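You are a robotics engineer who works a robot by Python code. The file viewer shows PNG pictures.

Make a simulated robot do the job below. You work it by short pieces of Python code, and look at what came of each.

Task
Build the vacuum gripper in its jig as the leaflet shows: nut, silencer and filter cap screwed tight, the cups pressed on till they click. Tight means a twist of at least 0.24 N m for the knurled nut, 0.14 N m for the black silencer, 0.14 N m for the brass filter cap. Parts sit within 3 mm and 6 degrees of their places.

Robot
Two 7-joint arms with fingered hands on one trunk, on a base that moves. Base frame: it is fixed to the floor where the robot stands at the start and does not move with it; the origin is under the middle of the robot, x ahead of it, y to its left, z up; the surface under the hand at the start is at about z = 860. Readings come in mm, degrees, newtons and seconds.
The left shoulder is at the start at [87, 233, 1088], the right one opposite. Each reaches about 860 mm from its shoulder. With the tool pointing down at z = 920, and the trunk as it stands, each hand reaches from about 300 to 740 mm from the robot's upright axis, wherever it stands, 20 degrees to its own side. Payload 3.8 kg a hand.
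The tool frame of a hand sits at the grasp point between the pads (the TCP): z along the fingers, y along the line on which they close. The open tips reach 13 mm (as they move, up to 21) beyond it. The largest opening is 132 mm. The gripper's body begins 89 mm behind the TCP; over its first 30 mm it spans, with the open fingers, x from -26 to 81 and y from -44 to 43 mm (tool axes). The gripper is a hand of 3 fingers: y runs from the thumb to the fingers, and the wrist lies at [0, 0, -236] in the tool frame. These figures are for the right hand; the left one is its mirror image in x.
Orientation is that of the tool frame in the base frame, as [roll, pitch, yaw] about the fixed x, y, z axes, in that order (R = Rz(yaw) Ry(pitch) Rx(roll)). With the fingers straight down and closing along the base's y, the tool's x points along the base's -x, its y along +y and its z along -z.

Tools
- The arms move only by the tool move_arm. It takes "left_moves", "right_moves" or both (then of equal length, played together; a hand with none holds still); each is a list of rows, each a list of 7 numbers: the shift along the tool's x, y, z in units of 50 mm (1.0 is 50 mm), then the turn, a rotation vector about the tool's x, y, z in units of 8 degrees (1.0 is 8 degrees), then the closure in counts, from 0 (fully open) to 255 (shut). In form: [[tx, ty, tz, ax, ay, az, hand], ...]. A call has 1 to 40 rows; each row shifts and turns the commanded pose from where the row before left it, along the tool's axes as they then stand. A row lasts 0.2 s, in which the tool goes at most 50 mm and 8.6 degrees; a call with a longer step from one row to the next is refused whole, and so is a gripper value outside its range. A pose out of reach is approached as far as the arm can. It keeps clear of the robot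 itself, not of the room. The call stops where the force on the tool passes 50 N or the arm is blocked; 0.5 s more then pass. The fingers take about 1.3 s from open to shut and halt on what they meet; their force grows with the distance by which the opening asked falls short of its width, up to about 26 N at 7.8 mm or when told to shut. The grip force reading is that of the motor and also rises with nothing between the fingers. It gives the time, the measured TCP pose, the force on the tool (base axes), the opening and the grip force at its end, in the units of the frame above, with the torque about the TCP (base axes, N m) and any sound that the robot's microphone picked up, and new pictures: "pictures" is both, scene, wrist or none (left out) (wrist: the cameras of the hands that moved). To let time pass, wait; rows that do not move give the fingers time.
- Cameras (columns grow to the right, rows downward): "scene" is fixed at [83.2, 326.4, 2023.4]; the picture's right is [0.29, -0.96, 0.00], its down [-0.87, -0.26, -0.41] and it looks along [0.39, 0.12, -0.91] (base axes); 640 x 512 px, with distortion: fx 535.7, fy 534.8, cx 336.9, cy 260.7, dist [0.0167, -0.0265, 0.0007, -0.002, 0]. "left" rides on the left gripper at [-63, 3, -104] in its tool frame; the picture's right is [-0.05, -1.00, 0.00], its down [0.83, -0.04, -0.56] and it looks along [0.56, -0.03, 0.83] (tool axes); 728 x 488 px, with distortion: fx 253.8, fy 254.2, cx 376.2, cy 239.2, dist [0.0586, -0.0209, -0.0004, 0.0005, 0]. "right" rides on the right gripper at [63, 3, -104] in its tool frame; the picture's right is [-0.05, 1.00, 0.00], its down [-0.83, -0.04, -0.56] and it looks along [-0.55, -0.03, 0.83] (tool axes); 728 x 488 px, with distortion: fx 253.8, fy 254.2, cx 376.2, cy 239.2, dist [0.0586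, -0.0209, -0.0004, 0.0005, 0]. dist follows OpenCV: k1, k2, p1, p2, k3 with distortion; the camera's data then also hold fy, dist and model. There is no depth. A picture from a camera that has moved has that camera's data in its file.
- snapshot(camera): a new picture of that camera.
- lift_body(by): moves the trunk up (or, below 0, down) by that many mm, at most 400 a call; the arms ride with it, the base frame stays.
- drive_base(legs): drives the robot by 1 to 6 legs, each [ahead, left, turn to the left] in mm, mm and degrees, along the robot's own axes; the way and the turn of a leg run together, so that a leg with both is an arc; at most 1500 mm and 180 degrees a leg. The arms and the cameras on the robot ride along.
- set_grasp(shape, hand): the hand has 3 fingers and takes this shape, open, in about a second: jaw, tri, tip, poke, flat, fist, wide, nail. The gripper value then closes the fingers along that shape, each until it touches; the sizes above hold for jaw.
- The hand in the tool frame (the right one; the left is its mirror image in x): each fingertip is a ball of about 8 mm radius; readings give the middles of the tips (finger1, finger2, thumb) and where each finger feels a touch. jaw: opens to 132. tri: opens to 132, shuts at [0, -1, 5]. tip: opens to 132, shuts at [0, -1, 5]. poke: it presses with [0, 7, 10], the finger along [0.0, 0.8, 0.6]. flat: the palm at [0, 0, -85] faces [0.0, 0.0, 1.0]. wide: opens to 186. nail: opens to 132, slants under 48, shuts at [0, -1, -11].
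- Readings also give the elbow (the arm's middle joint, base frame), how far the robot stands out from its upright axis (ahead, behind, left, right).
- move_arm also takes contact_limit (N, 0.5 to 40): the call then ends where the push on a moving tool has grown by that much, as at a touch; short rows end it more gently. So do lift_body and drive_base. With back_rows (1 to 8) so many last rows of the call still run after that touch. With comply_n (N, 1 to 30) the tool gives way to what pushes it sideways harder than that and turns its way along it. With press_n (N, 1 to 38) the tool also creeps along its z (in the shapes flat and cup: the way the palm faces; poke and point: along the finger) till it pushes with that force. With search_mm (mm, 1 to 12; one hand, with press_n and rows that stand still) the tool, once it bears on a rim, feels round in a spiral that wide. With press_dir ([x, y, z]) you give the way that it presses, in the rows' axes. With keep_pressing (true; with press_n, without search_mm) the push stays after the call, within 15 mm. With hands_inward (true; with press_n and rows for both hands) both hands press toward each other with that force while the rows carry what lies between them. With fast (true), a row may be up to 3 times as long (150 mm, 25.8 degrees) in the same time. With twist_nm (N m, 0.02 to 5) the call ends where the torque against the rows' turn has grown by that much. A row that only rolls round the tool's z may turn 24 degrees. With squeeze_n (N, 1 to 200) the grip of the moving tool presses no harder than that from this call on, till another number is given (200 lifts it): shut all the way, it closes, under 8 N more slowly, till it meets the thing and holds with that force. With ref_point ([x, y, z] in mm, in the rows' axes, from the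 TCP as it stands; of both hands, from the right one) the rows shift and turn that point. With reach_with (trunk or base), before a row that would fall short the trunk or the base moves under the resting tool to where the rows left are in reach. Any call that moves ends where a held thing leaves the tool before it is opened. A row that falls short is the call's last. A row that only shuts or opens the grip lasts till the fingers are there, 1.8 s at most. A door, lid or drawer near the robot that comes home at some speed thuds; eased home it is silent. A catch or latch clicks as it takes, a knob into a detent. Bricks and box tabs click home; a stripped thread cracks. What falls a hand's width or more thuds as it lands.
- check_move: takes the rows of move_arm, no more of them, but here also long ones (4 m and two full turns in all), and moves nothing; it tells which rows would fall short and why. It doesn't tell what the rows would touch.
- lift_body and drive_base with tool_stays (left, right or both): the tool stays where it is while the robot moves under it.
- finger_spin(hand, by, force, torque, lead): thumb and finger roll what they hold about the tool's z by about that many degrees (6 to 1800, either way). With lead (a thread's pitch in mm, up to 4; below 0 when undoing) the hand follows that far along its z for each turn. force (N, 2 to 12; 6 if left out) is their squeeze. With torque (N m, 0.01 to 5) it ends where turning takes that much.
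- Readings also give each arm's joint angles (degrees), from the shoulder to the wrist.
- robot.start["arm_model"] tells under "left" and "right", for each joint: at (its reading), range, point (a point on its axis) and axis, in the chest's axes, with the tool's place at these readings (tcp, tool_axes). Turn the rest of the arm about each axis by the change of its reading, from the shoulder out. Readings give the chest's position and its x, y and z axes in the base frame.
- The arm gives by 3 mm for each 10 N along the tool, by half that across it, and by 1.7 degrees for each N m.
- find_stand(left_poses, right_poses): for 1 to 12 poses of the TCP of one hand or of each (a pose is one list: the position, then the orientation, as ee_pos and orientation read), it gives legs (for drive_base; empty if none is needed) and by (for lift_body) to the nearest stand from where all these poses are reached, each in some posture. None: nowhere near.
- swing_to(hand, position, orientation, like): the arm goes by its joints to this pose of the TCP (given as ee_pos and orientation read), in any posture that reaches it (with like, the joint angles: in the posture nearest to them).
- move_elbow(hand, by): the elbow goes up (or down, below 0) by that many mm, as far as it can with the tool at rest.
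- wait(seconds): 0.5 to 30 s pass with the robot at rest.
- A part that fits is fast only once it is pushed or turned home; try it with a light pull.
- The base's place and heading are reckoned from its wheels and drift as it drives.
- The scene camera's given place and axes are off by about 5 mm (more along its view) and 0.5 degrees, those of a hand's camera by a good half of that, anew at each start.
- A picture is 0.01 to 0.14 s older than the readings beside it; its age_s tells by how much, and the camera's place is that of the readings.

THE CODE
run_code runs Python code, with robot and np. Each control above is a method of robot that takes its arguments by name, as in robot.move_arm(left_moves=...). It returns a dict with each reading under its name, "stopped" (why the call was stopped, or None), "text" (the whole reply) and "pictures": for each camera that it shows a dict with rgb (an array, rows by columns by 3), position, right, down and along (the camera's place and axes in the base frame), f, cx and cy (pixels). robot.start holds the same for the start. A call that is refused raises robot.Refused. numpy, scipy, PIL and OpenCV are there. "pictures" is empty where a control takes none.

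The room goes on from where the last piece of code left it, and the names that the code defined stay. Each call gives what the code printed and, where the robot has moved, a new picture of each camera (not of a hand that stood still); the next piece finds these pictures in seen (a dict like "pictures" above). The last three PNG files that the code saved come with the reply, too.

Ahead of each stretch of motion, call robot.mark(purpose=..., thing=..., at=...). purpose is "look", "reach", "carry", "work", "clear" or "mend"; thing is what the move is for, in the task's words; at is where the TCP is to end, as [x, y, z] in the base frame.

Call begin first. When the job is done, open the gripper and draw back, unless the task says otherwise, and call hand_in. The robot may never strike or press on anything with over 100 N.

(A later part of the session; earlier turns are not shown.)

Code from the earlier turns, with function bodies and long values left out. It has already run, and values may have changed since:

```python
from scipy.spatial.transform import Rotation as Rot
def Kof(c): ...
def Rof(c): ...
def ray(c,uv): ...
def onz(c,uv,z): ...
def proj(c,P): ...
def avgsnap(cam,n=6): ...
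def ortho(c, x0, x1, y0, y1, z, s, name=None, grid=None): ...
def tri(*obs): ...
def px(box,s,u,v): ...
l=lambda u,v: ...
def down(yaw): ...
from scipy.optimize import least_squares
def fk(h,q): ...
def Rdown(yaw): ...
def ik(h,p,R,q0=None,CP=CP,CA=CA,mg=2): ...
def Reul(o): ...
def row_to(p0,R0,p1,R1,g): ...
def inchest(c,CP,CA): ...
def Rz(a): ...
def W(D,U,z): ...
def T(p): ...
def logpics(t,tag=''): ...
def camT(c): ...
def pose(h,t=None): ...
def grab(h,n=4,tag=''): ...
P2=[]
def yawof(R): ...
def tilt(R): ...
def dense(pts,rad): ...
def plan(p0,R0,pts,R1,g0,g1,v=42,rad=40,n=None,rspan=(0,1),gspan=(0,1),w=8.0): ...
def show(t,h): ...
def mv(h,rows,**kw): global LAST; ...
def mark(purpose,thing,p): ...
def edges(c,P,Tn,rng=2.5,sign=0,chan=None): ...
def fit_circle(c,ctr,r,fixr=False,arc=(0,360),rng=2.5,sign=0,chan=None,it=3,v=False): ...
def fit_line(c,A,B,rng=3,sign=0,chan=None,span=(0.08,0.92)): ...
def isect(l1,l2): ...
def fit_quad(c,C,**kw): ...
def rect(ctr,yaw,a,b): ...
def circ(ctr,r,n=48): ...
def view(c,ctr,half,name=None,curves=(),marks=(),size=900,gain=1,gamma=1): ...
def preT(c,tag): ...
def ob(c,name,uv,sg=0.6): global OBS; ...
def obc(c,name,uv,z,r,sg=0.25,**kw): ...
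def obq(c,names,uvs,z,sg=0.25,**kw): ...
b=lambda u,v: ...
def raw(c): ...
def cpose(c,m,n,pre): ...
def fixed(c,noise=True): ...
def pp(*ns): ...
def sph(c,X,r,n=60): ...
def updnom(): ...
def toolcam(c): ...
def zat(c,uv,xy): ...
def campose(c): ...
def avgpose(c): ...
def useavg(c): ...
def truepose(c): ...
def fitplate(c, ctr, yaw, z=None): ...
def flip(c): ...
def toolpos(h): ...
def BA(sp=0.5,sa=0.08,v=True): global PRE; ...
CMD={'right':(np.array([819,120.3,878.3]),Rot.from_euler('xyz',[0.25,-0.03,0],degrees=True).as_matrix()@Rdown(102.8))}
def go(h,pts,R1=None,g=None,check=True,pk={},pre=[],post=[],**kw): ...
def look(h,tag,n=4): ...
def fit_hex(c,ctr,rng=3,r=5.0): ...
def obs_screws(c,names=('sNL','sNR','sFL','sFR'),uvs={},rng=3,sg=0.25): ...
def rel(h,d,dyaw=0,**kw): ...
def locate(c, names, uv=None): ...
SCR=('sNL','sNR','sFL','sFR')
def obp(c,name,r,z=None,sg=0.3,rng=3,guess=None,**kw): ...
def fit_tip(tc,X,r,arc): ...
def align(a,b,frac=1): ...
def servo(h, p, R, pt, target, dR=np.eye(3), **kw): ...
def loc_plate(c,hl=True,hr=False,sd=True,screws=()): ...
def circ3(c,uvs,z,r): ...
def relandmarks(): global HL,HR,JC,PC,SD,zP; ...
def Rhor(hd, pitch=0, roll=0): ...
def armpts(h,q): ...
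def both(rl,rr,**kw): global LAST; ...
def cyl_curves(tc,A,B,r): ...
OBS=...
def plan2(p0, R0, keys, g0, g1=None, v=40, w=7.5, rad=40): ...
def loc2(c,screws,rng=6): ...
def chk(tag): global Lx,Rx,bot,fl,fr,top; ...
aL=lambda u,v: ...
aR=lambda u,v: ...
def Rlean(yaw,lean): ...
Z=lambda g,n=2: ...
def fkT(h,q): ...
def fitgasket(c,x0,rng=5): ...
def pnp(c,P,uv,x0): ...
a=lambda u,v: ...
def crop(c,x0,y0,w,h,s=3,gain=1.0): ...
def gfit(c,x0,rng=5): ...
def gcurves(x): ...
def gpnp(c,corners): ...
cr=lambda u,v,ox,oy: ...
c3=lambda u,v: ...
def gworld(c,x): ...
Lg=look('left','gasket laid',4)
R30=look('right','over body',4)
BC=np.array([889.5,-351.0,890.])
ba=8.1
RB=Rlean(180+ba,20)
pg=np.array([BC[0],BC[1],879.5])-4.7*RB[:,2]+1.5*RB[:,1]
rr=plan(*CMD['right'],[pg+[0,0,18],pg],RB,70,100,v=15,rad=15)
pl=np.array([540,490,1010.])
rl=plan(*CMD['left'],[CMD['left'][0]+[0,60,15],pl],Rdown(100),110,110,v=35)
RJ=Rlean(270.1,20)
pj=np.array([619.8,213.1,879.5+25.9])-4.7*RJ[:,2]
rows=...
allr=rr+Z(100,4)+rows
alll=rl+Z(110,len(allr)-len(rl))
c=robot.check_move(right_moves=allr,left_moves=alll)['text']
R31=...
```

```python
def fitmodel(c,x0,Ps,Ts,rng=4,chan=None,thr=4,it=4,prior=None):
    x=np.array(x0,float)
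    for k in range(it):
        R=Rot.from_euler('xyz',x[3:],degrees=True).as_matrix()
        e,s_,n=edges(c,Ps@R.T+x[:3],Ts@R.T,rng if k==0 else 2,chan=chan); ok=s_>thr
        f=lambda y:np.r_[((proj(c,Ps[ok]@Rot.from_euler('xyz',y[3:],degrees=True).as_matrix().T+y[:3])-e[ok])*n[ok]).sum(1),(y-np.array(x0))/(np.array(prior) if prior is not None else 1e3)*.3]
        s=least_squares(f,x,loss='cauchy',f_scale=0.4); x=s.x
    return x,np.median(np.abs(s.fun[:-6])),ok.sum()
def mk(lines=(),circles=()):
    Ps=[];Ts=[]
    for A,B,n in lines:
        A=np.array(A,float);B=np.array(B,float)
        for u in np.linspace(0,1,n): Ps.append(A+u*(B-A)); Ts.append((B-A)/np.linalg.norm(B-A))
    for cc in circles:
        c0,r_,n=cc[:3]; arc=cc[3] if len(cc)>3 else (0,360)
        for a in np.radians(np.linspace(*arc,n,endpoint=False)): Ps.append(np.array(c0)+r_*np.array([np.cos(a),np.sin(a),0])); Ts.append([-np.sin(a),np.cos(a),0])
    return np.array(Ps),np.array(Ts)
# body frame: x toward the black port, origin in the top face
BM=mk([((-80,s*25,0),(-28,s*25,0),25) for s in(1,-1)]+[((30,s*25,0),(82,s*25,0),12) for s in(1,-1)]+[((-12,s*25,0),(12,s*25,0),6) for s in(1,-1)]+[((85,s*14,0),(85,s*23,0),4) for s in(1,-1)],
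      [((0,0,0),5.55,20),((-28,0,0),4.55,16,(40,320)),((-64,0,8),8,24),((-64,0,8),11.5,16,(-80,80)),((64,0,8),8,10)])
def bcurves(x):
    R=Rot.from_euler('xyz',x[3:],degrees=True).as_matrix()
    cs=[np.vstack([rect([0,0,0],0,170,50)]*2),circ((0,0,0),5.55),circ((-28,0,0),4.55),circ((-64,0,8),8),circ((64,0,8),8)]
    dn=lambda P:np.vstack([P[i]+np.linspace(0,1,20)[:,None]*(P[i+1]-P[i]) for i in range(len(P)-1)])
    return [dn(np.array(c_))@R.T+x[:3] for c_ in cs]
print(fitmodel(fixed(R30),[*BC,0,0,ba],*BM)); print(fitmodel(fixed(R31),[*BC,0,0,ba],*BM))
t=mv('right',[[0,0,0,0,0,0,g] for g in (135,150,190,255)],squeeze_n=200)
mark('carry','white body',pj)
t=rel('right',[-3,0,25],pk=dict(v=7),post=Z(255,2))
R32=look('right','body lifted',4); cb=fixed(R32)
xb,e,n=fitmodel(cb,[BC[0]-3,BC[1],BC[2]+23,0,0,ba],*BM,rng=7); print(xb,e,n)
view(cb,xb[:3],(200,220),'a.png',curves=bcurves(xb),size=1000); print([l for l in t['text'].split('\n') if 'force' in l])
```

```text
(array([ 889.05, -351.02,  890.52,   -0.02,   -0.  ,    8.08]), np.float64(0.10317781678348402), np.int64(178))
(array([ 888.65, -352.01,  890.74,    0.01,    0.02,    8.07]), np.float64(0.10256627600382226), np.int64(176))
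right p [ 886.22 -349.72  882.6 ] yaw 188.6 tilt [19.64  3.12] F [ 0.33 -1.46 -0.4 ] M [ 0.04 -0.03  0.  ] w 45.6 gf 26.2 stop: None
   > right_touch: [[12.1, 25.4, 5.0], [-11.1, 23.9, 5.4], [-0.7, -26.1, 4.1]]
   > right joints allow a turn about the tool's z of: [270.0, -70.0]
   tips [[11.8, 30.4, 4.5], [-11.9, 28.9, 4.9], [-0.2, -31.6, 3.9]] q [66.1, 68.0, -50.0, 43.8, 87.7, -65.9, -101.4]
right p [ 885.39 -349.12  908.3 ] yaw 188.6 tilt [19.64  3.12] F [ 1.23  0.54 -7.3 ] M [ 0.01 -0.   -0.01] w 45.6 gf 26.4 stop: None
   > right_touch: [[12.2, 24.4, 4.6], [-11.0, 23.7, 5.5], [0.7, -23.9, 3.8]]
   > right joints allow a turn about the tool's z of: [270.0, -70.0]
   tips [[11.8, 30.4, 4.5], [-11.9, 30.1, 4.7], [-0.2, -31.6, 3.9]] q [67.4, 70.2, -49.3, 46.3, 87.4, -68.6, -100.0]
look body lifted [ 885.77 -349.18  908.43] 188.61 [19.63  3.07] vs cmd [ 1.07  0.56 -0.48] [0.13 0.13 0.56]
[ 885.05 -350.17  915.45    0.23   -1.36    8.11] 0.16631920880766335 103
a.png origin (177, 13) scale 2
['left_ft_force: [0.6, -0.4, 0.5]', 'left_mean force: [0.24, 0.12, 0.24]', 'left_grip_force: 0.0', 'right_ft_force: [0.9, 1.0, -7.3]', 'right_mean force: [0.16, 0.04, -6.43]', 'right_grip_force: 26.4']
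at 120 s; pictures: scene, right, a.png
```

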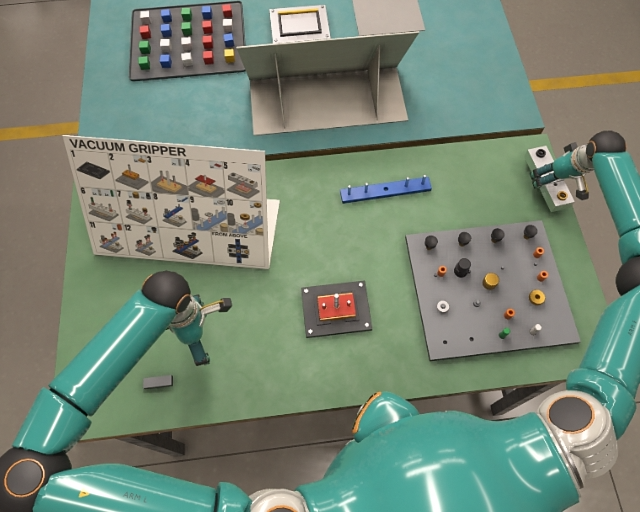

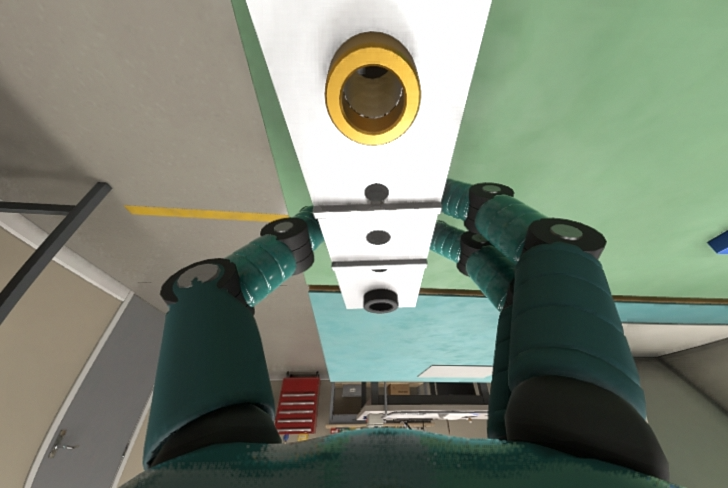

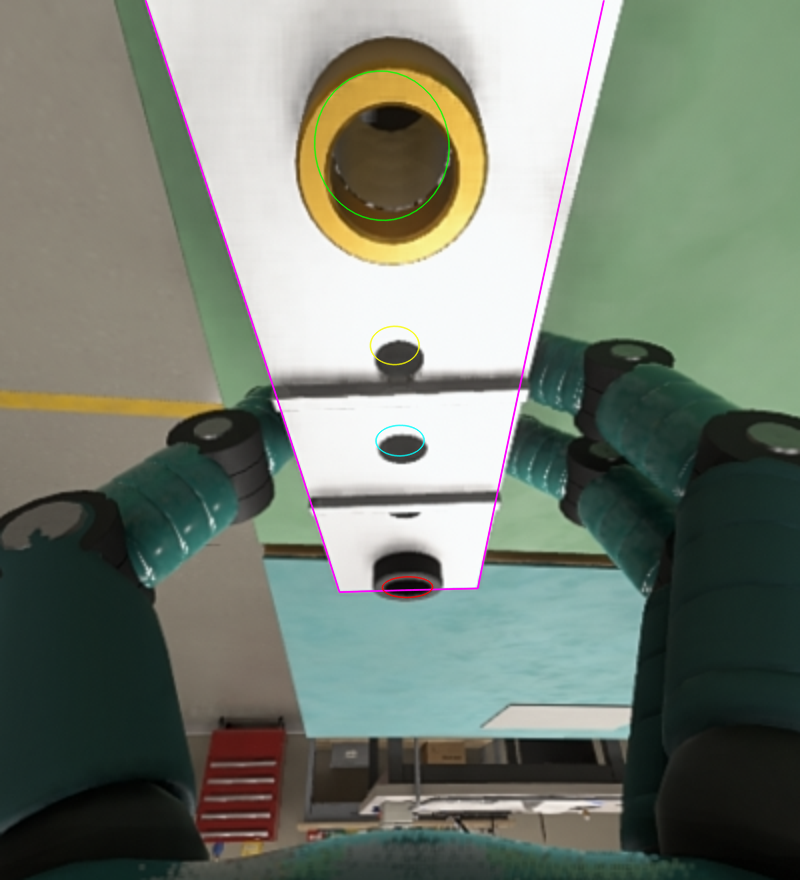

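```python
o=(177,13); pxx=lambda u,v:(o[0]+(u+.5)/2-.5,o[1]+(v+.5)/2-.5)
x0,err=pnp(cb,[[0,0,0],[-28,0,0],[-64,0,8],[64,0,8],[85,25,0],[85,-25,0]],[pxx(402,449),pxx(399,359),pxx(393,175),pxx(408,587),pxx(478,589),pxx(341,591)],[887,-350,915,0,0,8]); print(x0,err)
xb,e,n=fitmodel(cb,[887.5,-350,916,0,0,7.5],*BM,rng=7); print(xb,e,n)
xb,e,n=fitmodel(cb,xb,*BM,rng=3); print(xb,e,n)
view(cb,xb[:3],(200,220),'a.png',curves=bcurves(xb),size=1000)
def intool(c,x):
    p,R=truepose(c); return R.T@(x[:3]-p), R.T@Rot.from_euler('xyz',x[3:],degrees=True).as_matrix()
bt,bR=intool(R32,xb); print(bt,Rot.from_matrix(bR).as_euler('xyz',degrees=True))
```

```text
[ 885.47 -349.3   917.47    0.49    0.24    7.73] 0.8150571316006676
[ 886.58 -349.41  916.73   -0.14   -0.06    7.65] 0.11088321433162451 179
[ 886.58 -349.41  916.74   -0.14   -0.06    7.65] 0.11388436443070858 179
a.png origin (178, 17) scale 2
[-3.54 -0.33 -7.55] [ 179.35  -19.83 -178.93]
at 120 s; pictures: a.png
```

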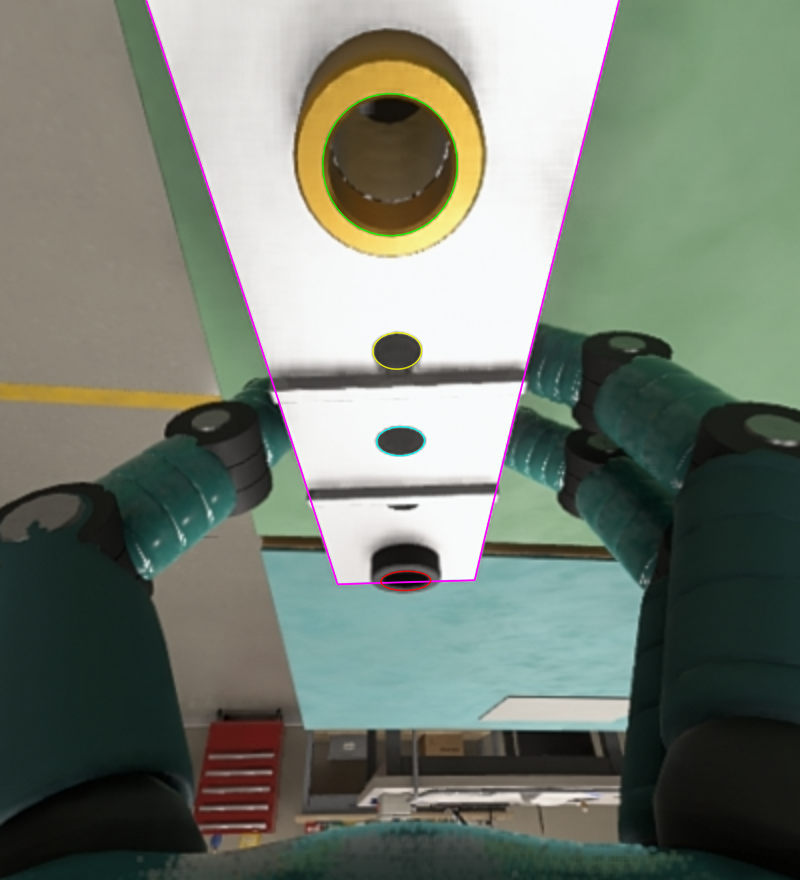

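```python
cx=fixed(Lg)
PM=mk([((-38,s*28,0),(38,s*28,0),30) for s in(1,-1)]+[((-40,-24,2),(-40,24,2),20),((40,-24,2),(40,-8,2),8),((40,8,2),(40,24,2),8)])
xp,e,n=fitmodel(cx,[619.8,213.1,883.9,0,0,90.1],*PM,rng=2,chan=(1,0,-1),prior=[3,3,.05,.02,.02,3]); print(xp,e,n)
print(fit_circle(cx,[619.8,185.1,904],3,rng=2),fit_circle(cx,[619.8,213.1,950.9],4,rng=2))
view(cx,[619.8,213.1,890],(50,70),'a.png',curves=[np.vstack([rect(xp[:3],xp[5],80,56)]*2),circ([xp[0],xp[1],950.9],4),circ([xp[0],xp[1]-28,904],3),circ([xp[0],xp[1]+28,904],3)],size=1200,gain=1.0);
```

```text
[619.67 212.59 885.6    0.    -0.    90.09] 0.18028419510376228 96
(array([619.61, 185.02, 904.  ]), np.float64(3.0907947487252625), np.float64(0.19851535386836885)) (array([619.83, 212.9 , 950.9 ]), np.float64(4.241933105599072), np.float64(0.27772079475611283))
a.png origin (323, 91) scale 9
at 120 s; pictures: a.png
```

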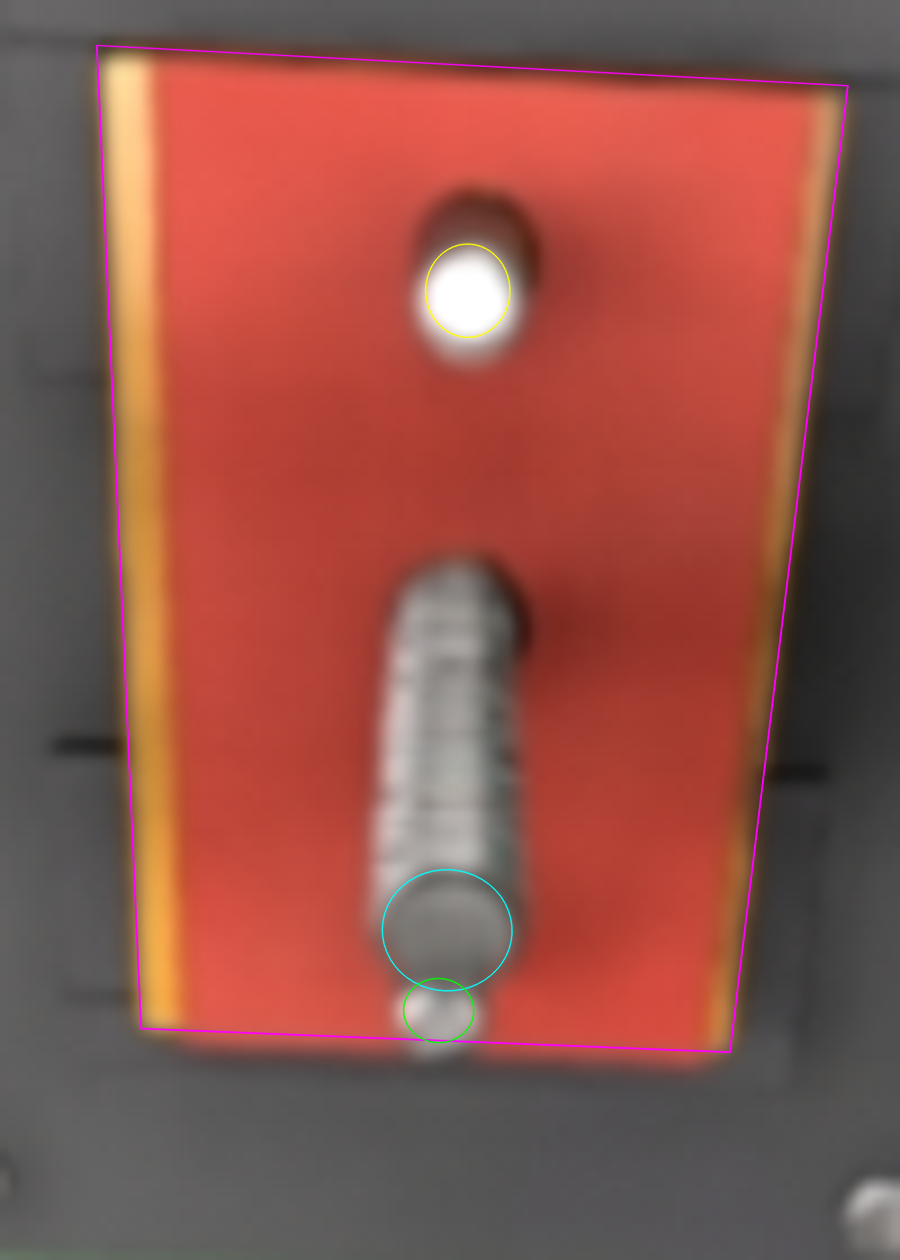

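```python
SD=np.array([619.7,213.1,950.9])
Rt=Rz(90.1)@bR.T; pt=np.array([SD[0],SD[1],951+8+30.5])-Rt@bt; print(pt,yawof(Rt),tilt(Rt))
p0,R0=CMD['right']
rows,poses=plan2(p0,R0,[(p0+[-25,10,70],R0),(np.array([720,-90,1010.]),Rlean(230,20)),(pt+[0,0,14],Rt),(pt,Rt)],255,v=36,w=6,rad=45)
c=robot.check_move(right_moves=rows)['text']; print(len(rows),c)
if c.startswith('every row'):
    t=mv('right',rows+Z(255,1)); CMD['right']=(pt,Rt)
    R33=look('right','body over stud',4)
    obs_screws(R33,rng=4); locate(R33,SCR); cb=fixed(R33)
    p,R=truepose(R33); x0=np.r_[p+R@bt,Rot.from_matrix(R@bR).as_euler('xyz',degrees=True)]
    xb,e,n=fitmodel(cb,x0,*BM,rng=5); print(xb,e,n); print(intool(R33,xb)[0],bt)
    view(cb,xb[:3],(200,220),'a.png',curves=bcurves(xb),size=1000)
```

```text
[619.34 212.32 981.2 ] 271.00782290286253 [-0.65 19.83]
21 every row is in reach
right fingertips at the last pose, as now bent (base frame): [[454.0, 425.0, 971.0], [444.0, 445.0, 979.0], [504.0, 461.0, 976.0]]
right p [616.28 211.56 978.2 ] yaw 271.2 tilt [-1.11 19.88] F [-0.07 -0.41 -6.7 ] M [ 0.    0.01 -0.02] w 45.3 gf 25.8 stop: None
   > right_touch: [[11.7, 24.4, 4.6], [-11.1, 24.5, 4.6], [-0.4, -24.5, 3.7]]
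   > right joints allow a turn about the tool's z of: [260.0, -80.0]
   tips [[11.8, 30.4, 4.5], [-11.9, 30.1, 4.7], [-0.2, -31.6, 3.9]] q [86.3, 40.5, -57.8, 104.6, 86.5, -81.9, -91.7]
look body over stud [616.43 212.53 977.99] 271.21 [-1.04 19.85] vs cmd [-2.91  0.21 -3.21] [0.03 0.31 0.31]
sNL fail
sNR fail
sFL fail
sFR fail
Traceback (most recent call last):
  File "code117", line 9, in <module>
    obs_screws(R33,rng=4); locate(R33,SCR); cb=fixed(R33)
                           ~~~~~~^^^^^^^^^
  File "code29", line 10, in locate
    s=least_squares(f,np.zeros(6)); c['n']=s.x; print('n',s.x,'res',s.fun[:-6])
  File "code29", line 9, in f
    R,o=cpose(c,MNT[c['cam']],n,PRE); return np.r_[((pj(c,R,o,P)-U)/sg[:,None]).ravel(),n/np.array([.6]*3+[.08]*3)]
                                                     ~~^^^^^^^^^
TypeError: 'numpy.ndarray' object is not callable
at 125 s; pictures: scene, right
```

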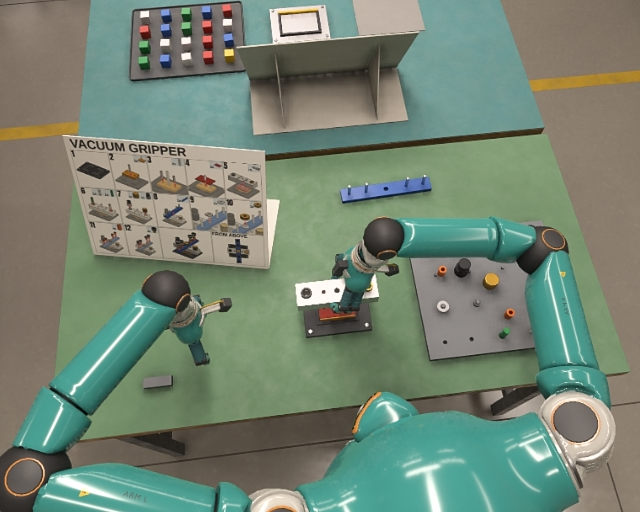

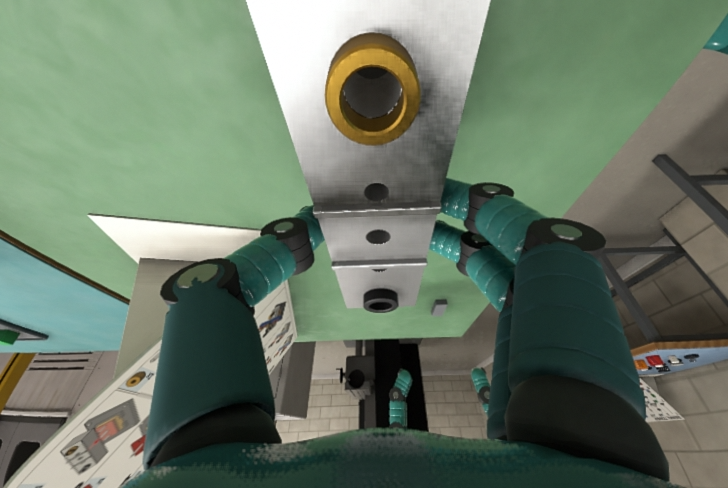

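```python
import linecache,re
pJig=pj
src=None
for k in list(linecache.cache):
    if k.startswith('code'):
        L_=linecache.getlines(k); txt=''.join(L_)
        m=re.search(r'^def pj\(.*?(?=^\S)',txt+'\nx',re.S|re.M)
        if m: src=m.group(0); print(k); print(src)
exec(src)
cb=fixed(R33)
p,R=truepose(R33); x0=np.r_[p+R@bt,Rot.from_matrix(R@bR).as_euler('xyz',degrees=True)]
xb,e,n=fitmodel(cb,x0,*BM,rng=4); print(xb,e,n); print(intool(R33,xb)[0],bt)
print('bottom of hole',xb[:3]+Rot.from_euler('xyz',xb[3:],degrees=True).as_matrix()@[0,0,-30])
allnames=set()
for k in list(linecache.cache):
    if k.startswith('code'):
        allnames|=set(re.findall(r'^def (\w+)\(',''.join(linecache.getlines(k)),re.M))
print([n_ for n_ in sorted(allnames) if not callable(globals().get(n_))]); print(sorted(allnames))
print([(c['tag'],c['cam'],np.round(c['n'],2)) for c in P2 if 'n' in c and c['cam']=='right'][-16:])
```

```text
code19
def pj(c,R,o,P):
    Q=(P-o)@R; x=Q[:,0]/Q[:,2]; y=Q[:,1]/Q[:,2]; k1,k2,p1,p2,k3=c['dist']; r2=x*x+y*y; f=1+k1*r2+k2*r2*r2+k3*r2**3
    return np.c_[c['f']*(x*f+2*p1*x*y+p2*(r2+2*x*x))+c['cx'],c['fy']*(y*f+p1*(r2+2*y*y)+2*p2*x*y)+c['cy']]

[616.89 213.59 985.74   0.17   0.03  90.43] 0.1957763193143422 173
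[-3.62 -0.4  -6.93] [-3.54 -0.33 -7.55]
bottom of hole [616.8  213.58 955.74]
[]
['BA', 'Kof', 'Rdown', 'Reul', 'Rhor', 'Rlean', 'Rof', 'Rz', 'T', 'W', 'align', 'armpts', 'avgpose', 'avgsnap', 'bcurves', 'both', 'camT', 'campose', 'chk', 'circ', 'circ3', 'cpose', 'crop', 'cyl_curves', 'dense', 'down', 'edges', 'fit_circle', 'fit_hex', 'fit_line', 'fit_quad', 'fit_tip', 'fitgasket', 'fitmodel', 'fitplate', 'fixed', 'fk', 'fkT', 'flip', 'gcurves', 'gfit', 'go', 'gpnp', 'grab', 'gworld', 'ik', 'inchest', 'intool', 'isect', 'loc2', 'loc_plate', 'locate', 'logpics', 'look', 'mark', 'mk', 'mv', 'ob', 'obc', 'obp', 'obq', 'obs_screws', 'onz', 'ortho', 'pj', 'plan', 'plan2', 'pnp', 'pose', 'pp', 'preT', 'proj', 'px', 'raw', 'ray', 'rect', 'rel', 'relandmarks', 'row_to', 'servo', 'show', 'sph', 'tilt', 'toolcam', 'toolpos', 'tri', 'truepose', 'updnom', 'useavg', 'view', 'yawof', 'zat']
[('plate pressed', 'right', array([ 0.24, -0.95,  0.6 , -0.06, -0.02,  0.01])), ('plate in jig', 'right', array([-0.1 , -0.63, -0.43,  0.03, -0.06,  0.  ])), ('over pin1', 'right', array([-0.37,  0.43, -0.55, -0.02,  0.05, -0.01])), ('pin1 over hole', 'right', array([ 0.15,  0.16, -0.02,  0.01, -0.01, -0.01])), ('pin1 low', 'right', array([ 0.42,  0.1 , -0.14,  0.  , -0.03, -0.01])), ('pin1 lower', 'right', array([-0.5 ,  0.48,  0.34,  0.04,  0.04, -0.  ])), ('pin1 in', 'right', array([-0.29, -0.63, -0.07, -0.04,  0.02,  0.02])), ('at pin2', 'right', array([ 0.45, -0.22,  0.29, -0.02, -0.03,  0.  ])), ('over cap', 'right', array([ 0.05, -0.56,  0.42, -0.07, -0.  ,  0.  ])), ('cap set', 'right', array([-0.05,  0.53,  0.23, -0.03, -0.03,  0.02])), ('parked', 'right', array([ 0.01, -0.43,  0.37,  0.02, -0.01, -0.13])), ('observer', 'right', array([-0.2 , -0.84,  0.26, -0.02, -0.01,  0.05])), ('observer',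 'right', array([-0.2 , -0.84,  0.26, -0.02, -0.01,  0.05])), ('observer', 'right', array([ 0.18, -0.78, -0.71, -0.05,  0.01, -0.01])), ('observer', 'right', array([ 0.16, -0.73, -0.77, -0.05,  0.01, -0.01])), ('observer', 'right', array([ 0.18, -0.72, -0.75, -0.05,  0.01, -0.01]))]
at 125 s; pictures: none, as the robot has not moved
```

```python
def bodypose(tag):
    global xb,bt,bR
    c=look('right',tag,5); cb=fixed(c); p,R=truepose(c); x0=np.r_[p+R@bt,Rot.from_matrix(R@bR).as_euler('xyz',degrees=True)]
    xb,e,n=fitmodel(cb,x0,*BM,rng=4); bt,bR=intool(c,xb)
    hb=xb[:3]+Rot.from_euler('xyz',xb[3:],degrees=True).as_matrix()@[0,0,-30]
    print('body',xb,'err %.2f'%e,n,'in tool',bt,'hole bottom',hb); return c,hb
t=rel('right',[2.2,-0.4,-1.5],-0.3,pk=dict(n=3),post=Z(255,1))
c,hb=bodypose('body over stud 2')
```

```text
right p [621.39 211.46 977.7 ] yaw 270.7 tilt [-0.84 19.99] F [ 0.05 -0.13 -7.  ] M [-0.    0.02  0.01] w 45.3 gf 25.7 stop: None
   > right_touch: [[11.6, 24.7, 4.7], [-10.8, 23.6, 5.5], [0.1, -24.5, 4.2]]
   > right joints allow a turn about the tool's z of: [260.0, -80.0]
   tips [[11.8, 30.4, 4.5], [-11.9, 30.1, 4.7], [-0.2, -31.6, 3.9]] q [86.2, 40.5, -57.8, 103.8, 86.4, -81.8, -92.0]
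look body over stud 2 [621.82 212.34 977.86] 270.65 [-0.88 19.98] vs cmd [ 0.28  0.42 -1.84] [0.16 0.34 0.07]
body [622.3  213.35 985.6    0.2   -0.15  89.89] err 0.10 172 in tool [-3.59 -0.41 -6.94] hole bottom [622.19 213.43 955.6 ]
at 126 s; pictures: scene, right
```

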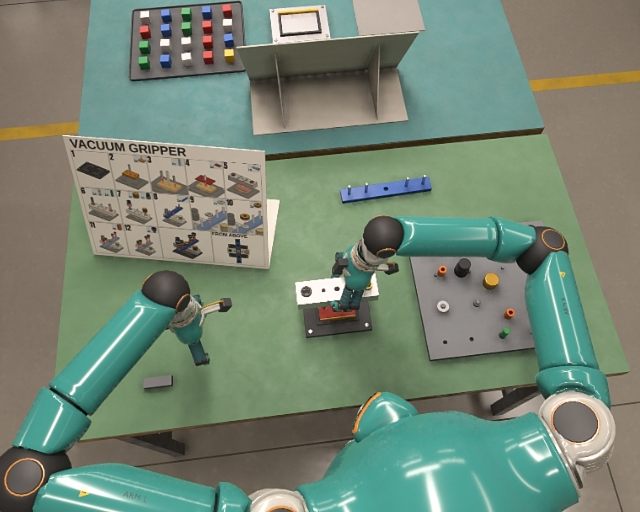

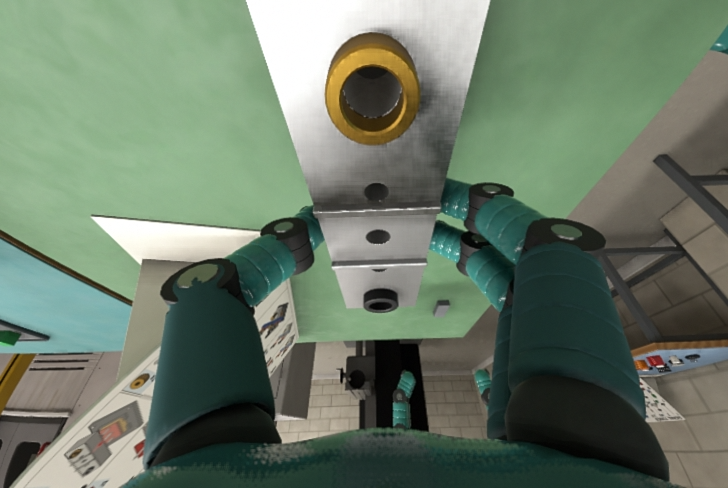

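```python
t=rel('right',[-2.4,-0.2,-2.0],0.2,pk=dict(n=3),post=Z(255,1))
c,hb=bodypose('body over stud 3')
if np.hypot(*(hb-SD)[:2])<0.9:
    t=rel('right',[0,0,-12],pk=dict(v=2),contact_limit=3.0)
    c,hb=bodypose('body on stud')
```

```text
right p [618.4  210.17 975.3 ] yaw 271.2 tilt [-1.01 19.78] F [ 0.   0.  -6.9] M [ 0.   -0.04 -0.02] w 45.3 gf 25.7 stop: None
   > right_touch: [[11.9, 25.1, 5.1], [-11.5, 24.1, 4.4], [0.1, -25.0, 3.8]]
   > right joints allow a turn about the tool's z of: [260.0, -80.0]
   tips [[11.8, 30.4, 4.5], [-11.9, 30.1, 4.7], [-0.2, -31.6, 3.9]] q [86.0, 40.5, -57.9, 104.4, 86.3, -81.8, -92.0]
look body over stud 3 [617.65 211.3  975.63] 271.22 [-1.06 19.82] vs cmd [-1.5  -0.42 -2.07] [0.   0.32 0.43]
body [618.1  212.33 983.36   0.13   0.03  90.46] err 0.11 171 in tool [-3.59 -0.4  -6.94] hole bottom [618.03 212.31 953.36]
at 127 s; pictures: scene
```

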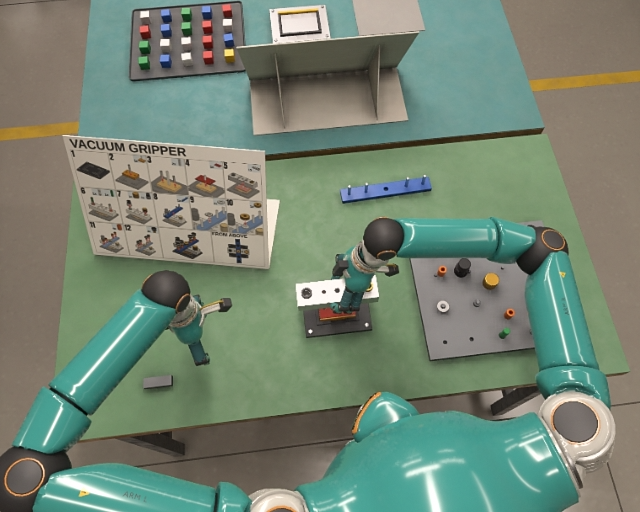

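```python
p,R=CMD['right']; q=p+[0.6,0.6,0]
t=go('right',[q+[0,0,-0.8],q+[0,0,-10]],pk=dict(v=1.5,rad=0.3),contact_limit=3.0)
c,hb=bodypose('body on stud')
```

```text
right p [618.6  211.84 966.7 ] yaw 271.2 tilt [-1.01 19.88] F [ 0.36  1.04 -5.4 ] M [0.   0.   0.01] w 45.3 gf 25.6 stop: None
   > right_touch: [[11.8, 25.1, 4.9], [-11.2, 24.7, 4.9], [-0.3, -24.4, 3.8]]
   > right joints allow a turn about the tool's z of: [270.0, -80.0]
   tips [[11.8, 30.4, 4.5], [-11.9, 30.1, 4.7], [-0.2, -31.6, 3.9]] q [85.1, 40.4, -58.4, 104.4, 85.4, -81.0, -92.3]
look body on stud [618.38 212.25 966.91] 271.16 [-1.05 19.86] vs cmd [-1.36 -0.07 -0.79] [0.04 0.33 0.37]
body [618.87 213.21 974.63   0.22  -0.56  90.4 ] err 0.10 170 in tool [-3.52 -0.43 -6.95] hole bottom [618.76 213.5  944.63]
at 129 s; pictures: scene, right
```

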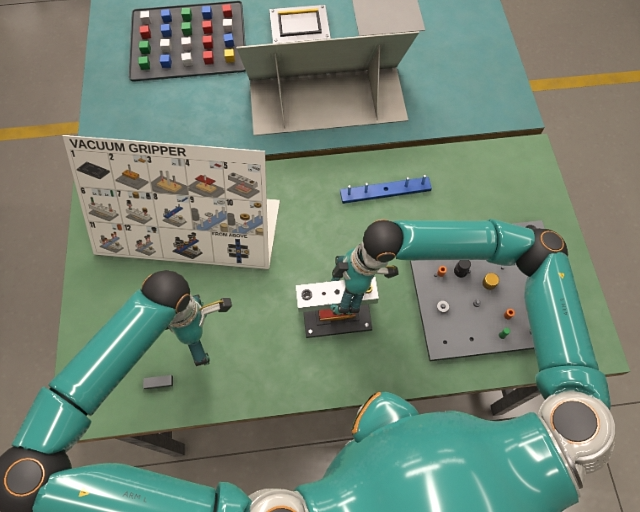

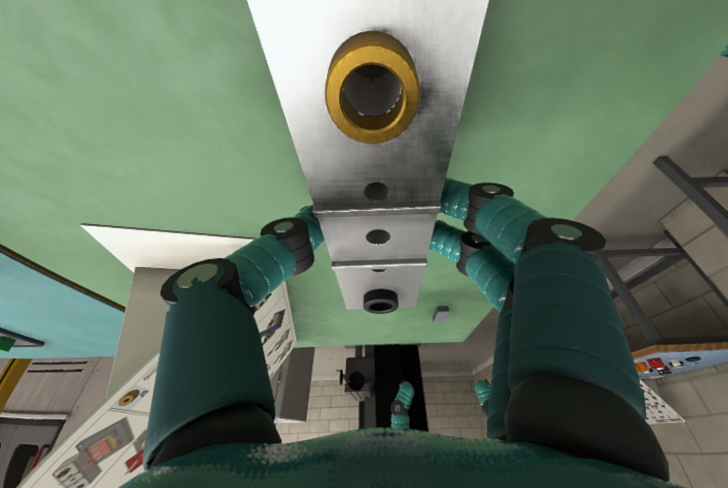

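```python
p,R=CMD['right']; q=p+[0.7,0,0]
t=go('right',[q+[0,0,-3],q+[0,0,-37]],Rz(-0.3)@R,pk=dict(v=5,rad=0.5,rspan=(0,.3)),contact_limit=4.0)
c,hb=bodypose('body over pins')
if not t['stopped']:
    t=rel('right',[0,0,-26],pk=dict(v=2.5),contact_limit=5.0)
    c,hb=bodypose('body down')
```

```text
right p [620.05 211.41 930.8 ] yaw 270.6 tilt [-1.   19.69] F [-0.27  1.11 -6.6 ] M [-0.01 -0.03  0.01] w 45.3 gf 25.8 stop: None
   > right_touch: [[12.4, 25.4, 5.4], [-10.9, 23.8, 4.4], [0.4, -24.6, 3.8]]
   > right joints allow a turn about the tool's z of: [280.0, -80.0]
   tips [[11.8, 30.4, 4.5], [-11.9, 30.1, 4.7], [-0.2, -31.6, 3.9]] q [81.8, 39.4, -60.7, 103.8, 81.5, -78.3, -92.7]
look body over pins [619.74 211.96 930.45] 270.65 [-0.99 19.74] vs cmd [-0.7  -0.37 -0.25] [-0.09  0.43  0.2 ]
body [620.22 212.96 938.12   0.32   0.08  89.94] err 0.20 166 in tool [-3.54 -0.4  -6.89] hole bottom [620.06 212.93 908.12]
right p [619.16 212.35 909.6 ] yaw 270.6 tilt [-0.9  19.69] F [-0.36  2.13 -4.7 ] M [ 0.01 -0.05  0.  ] w 45.1 gf 26.2 stop: stopped in row 11 (right hand): the force on the tool changed by as much as was asked; the commanded pose now lies on the row's line, as far along as the tool got
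   > right_touch: [[12.0, 24.8, 4.5], [-11.1, 23.7, 5.1], [-0.1, -24.8, 4.0]]
   > right joints allow a turn about the tool's z of: [280.0, -80.0]
   > stopped in row 11 (right hand): the force on the tool changed by as much as was asked; the commanded pose now lies on the row's line, as far along as the tool got
   tips [[11.8, 30.4, 4.5], [-11.9, 30.1, 4.7], [-0.6, -30.2, 3.0]] q [80.0, 38.8, -61.8, 103.4, 79.5, -76.9, -93.2]
   CMD reset
look body down [618.85 212.37 909.82] 270.61 [-0.89 19.75] vs cmd [-0.31  0.02  0.22] [ 0.06 -0.01  0.  ]
body [619.18 213.34 917.68  -0.16   0.05  89.82] err 0.20 165 in tool [-3.56 -0.26 -7.08] hole bottom [619.26 213.31 887.68]
at 134 s; pictures: scene, right
```

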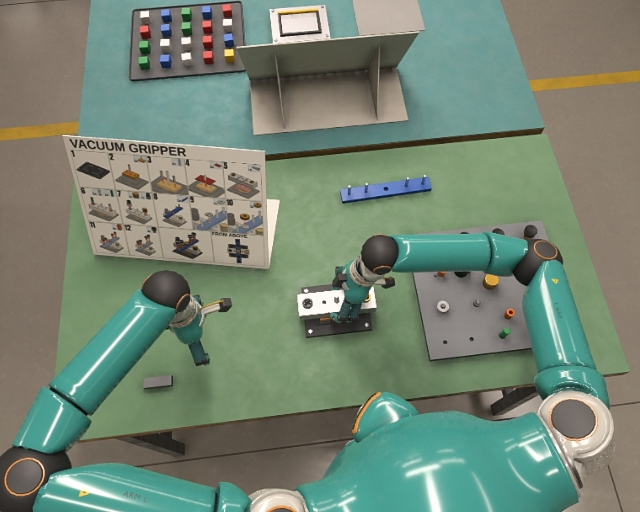

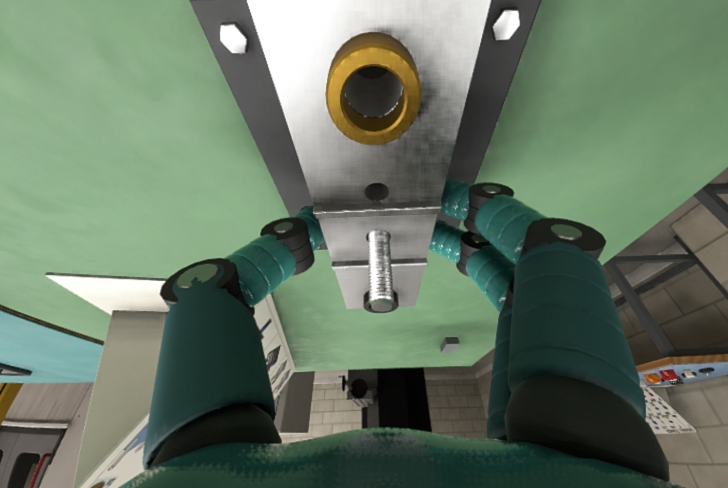

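```python
mark('work','white body',CMD['right'][0]-[0,0,2])
t=rel('right',[0.3,0,-3.6],pk=dict(n=3),post=Z(255,2))
print([l for l in t['text'].split('\n') if 'right' in l and 'force' in l])
c,hb=bodypose('body pressed')
obs_screws(c,names=('sNR','sFR'),rng=4); locate(c,SCR); print(fitmodel(fixed(c),xb,*BM,rng=3))
```

```text
right p [619.16 212.35 909.2 ] yaw 270.7 tilt [-0.94 19.89] F [ 0.99 -0.23  3.  ] M [-0.02 -0.06 -0.01] w 45.1 gf 25.2 stop: None
   > right_touch: [[12.3, 25.2, 5.4], [-11.1, 24.0, 5.2], [-0.7, -24.7, 3.4]]
   > right joints allow a turn about the tool's z of: [280.0, -80.0]
   tips [[11.8, 30.4, 4.5], [-11.9, 30.1, 4.7], [-0.6, -30.2, 3.0]] q [79.9, 38.9, -61.8, 103.5, 79.4, -76.7, -93.3]
['right_ft_force: [1.0, 0.2, 3.0]', 'right_mean force: [0.05, 0.93, 1.82]', 'right_grip_force: 25.2']
look body pressed [619.26 213.   908.59] 270.67 [-0.9  19.92] vs cmd [-0.2   0.65  2.59] [ 0.23 -0.02  0.06]
body [619.57 214.03 916.83  -0.1    0.01  89.88] err 0.19 164 in tool [-3.78 -0.24 -7.4 ] hole bottom [619.62 214.03 886.83]
body pressed sNR [-0.16  1.13  0.  ] r 4.75 rms 0.08
body pressed sFR [-0.16  1.2   0.  ] r 4.70 rms 0.06
n [ 0.15 -1.08  0.   -0.04  0.   -0.03] res [ 0.07  0.1  -0.11 -0.25]
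(array([619.77, 212.91, 916.78,  -0.08,   0.05,  89.85]), np.float64(0.18586423222668), np.int64(165))
at 135 s; pictures: scene
```

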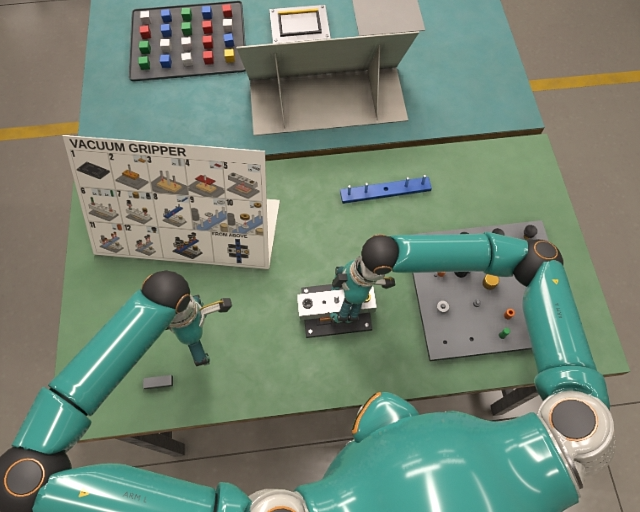

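```python
PB=np.array([619.6,148.9,924.3]); PK=np.array([619.9,276.9,924.3]); SD=np.array([619.75,213.0,950.9])
p0,R0=CMD['right']; pw=np.array([511.2,-216.8,942.]); Rw=Rdown(205)
pre=[[0,0,-0.04,0,0,0,170],[0,0,0,0,0,0,130]]
p1=p0-2*R0[:,2]
rows,poses=plan2(p1,R0,[(p1+[0,-14,62],R0),(np.array([585,60,985.]),Rlean(250,10)),(pw+[0,10,25],Rw),(pw,Rw)],130,175,v=40,w=7,rad=40)
c=robot.check_move(right_moves=pre+rows)['text']; print(len(rows),c)
if c.startswith('every row'):
    mark('clear','white body',p1+[0,-14,62])
    t=mv('right',pre+rows[:4]) if False else None
    mark('reach','white filter cartridge',[511.2,-216.8,907])
    t=mv('right',pre+rows+Z(175,1)); CMD['right']=(pw,Rw)
    R35=look('right','over white',4); cb=fixed(R35)
    view(cb,[511.2,-216.8,900],(70,70),'a.png',curves=[cyl_curves(cb,[511.2,-216.8,874],[511.2,-216.8,909],7)],size=1000)
```

```text
14 every row is in reach
right fingertips at the last pose, as now bent (base frame): [[525.0, 22.0, 938.0], [541.0, 40.0, 938.0], [579.0, -9.0, 940.0]]
right p [ 509.43 -216.23  942.8 ] yaw 204.8 tilt [ 0. -0.] F [-0.06  0.36 -0.3 ] M [-0.01  0.   -0.02] w 43.6 gf 0.1 stop: None
   > right joints allow a turn about the tool's z of: [230.0, -100.0]
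   tips [[11.2, 29.4, 5.1], [-11.6, 29.8, 5.4], [-0.3, -30.3, 3.7]] q [53.8, 119.3, -55.5, 140.8, 99.4, -64.0, -64.5]
look over white [ 509.79 -216.32  943.1 ] 204.82 [-0.03 -0.  ] vs cmd [-1.41  0.48  1.1 ] [-0.    0.03 -0.18]
a.png origin (306, 120) scale 7
at 140 s; pictures: scene, right, a.png
```

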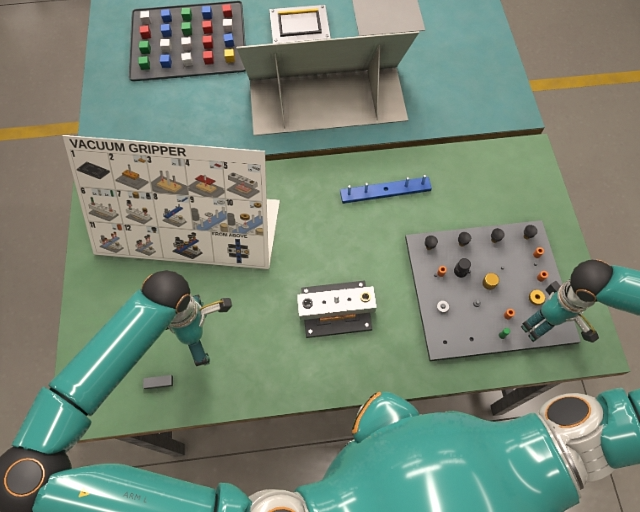

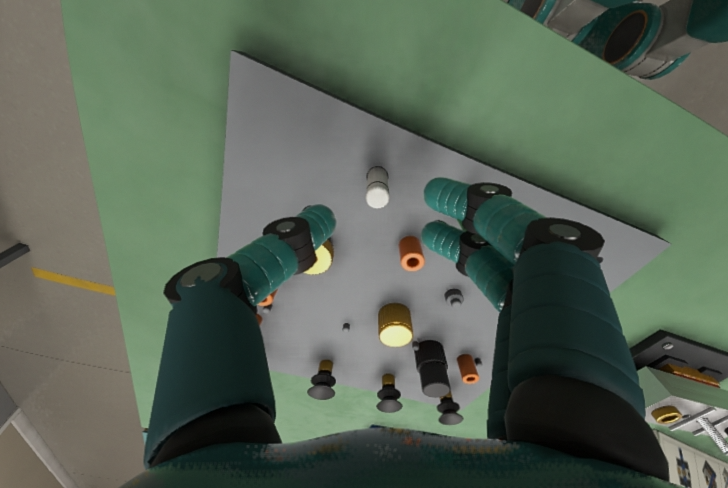

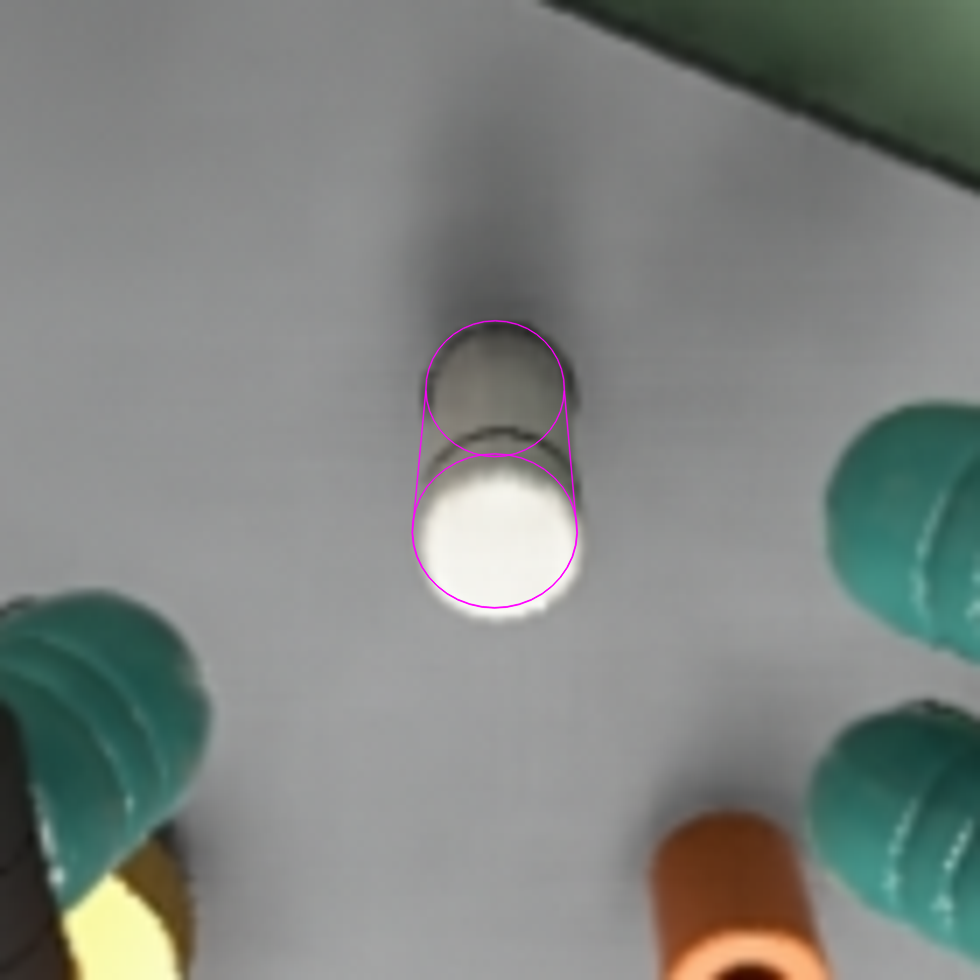

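```python
print([(o[0]['tag'],o[0]['cam'],np.round(o[2],1),o[3]) for o in OBS if o[1]=='white'])
print([(o[0]['tag'],o[0]['cam'],np.round(o[2],1),o[3]) for o in OBS if o[1]=='green'])
r_=fit_circle(cb,[512,-216,909],6.7,rng=3); print(r_)
r2=fit_circle(cb,[511.5,-216.3,874],7.6,arc=(115,295),rng=2,sign=0); print(r2)
for z in (909,911,913): print(z,onz(cb,[proj(cb,r_[0])],z))
```

```text
[('above plate', 'right', array([102.7, 379.7]), 0.6), ('R1', 'right', array([398.4, 238.6]), 0.6), ('R0', 'right', array([404.6, 284.4]), 0.6), ('L0', 'left', array([720.8,  47.2]), 0.6), ('L1', 'left', array([651.7,  45.7]), 0.6), ('S0', 'scene', array([537.8, 326.6]), 0.5), ('over pin1', 'right', array([386.9, 414.1]), 0.4), ('over lying pin', 'left', array([587.9, 260.1]), 0.5)]
[('above plate', 'right', array([ 78.7, 347.7]), 0.6), ('R1', 'right', array([452.1, 216.6]), 0.6), ('R0', 'right', array([475.8, 258.8]), 0.6), ('L0', 'left', array([642.2,  76.5]), 0.6), ('L1', 'left', array([586. ,  71.3]), 0.6), ('S0', 'scene', array([506. , 330.6]), 0.5), ('stand', 'left', array([721., 248.]), 0.6), ('plate in jig', 'right', array([305.4, 424.4]), 0.5), ('over pin1', 'right', array([384.6, 370.1]), 0.4), ('cap set', 'right', array([ 97.1, 245.6]), 0.5)]
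(array([ 512.29, -215.83,  909.  ]), np.float64(6.726969224712999), np.float64(0.1834803748683896))
(array([ 511.9, -216. ,  874. ]), np.float64(7.933315743654877), np.float64(0.07725093072741684))
909 [ 512.29 -215.83  909.  ]
911 [ 511.45 -216.17  911.  ]
913 [ 510.62 -216.51  913.  ]
at 140 s; pictures: none, as the robot has not moved
```

```python
W0=np.array([511.9,-216.0,910.]); R=CMD['right'][1]
pg=W0-3.0*R[:,1]+[0,0,-1.0]
t=go('right',[pg+[0,0,14],pg],g=205,pk=dict(v=10,rad=8),post=Z(205,1))
R36=look('right','at white',4); tc=flip(toolcam(R36))
p,R=avgpose(R36); g=(R.T@(W0-p))*[1,-1,-1]; r_=fit_circle(tc,g,6.7,rng=4); print(g,r_)
view(tc,g,(70,70),'a.png',curves=[cyl_curves(tc,r_[0]-[0,0,36],r_[0],7)],size=1000);
```

```text
right p [ 511.06 -219.92  909.2 ] yaw 205.0 tilt [ 0.04 -0.09] F [ 0.09 -0.04  0.2 ] M [ 0.01 -0.04  0.02] w 25.5 gf 0.0 stop: None
   > right joints allow a turn about the tool's z of: [230.0, -110.0]
   tips [[12.9, 20.2, 4.8], [-11.8, 20.5, 5.0], [0.0, -21.9, 4.2]] q [50.0, 115.3, -58.0, 139.7, 92.3, -61.0, -61.9]
look at white [ 511.72 -218.98  908.2 ] 204.94 [ 0.04 -0.04] vs cmd [-1.44 -0.26 -0.8 ] [-0.04 -0.04 -0.06]
[-1.42 -2.63  1.8 ] (array([-0.3 , -2.98,  1.8 ]), np.float64(6.376367111305273), np.float64(0.21516255711901436))
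a.png origin (314, 157) scale 7
at 141 s; pictures: scene, right, a.png
```

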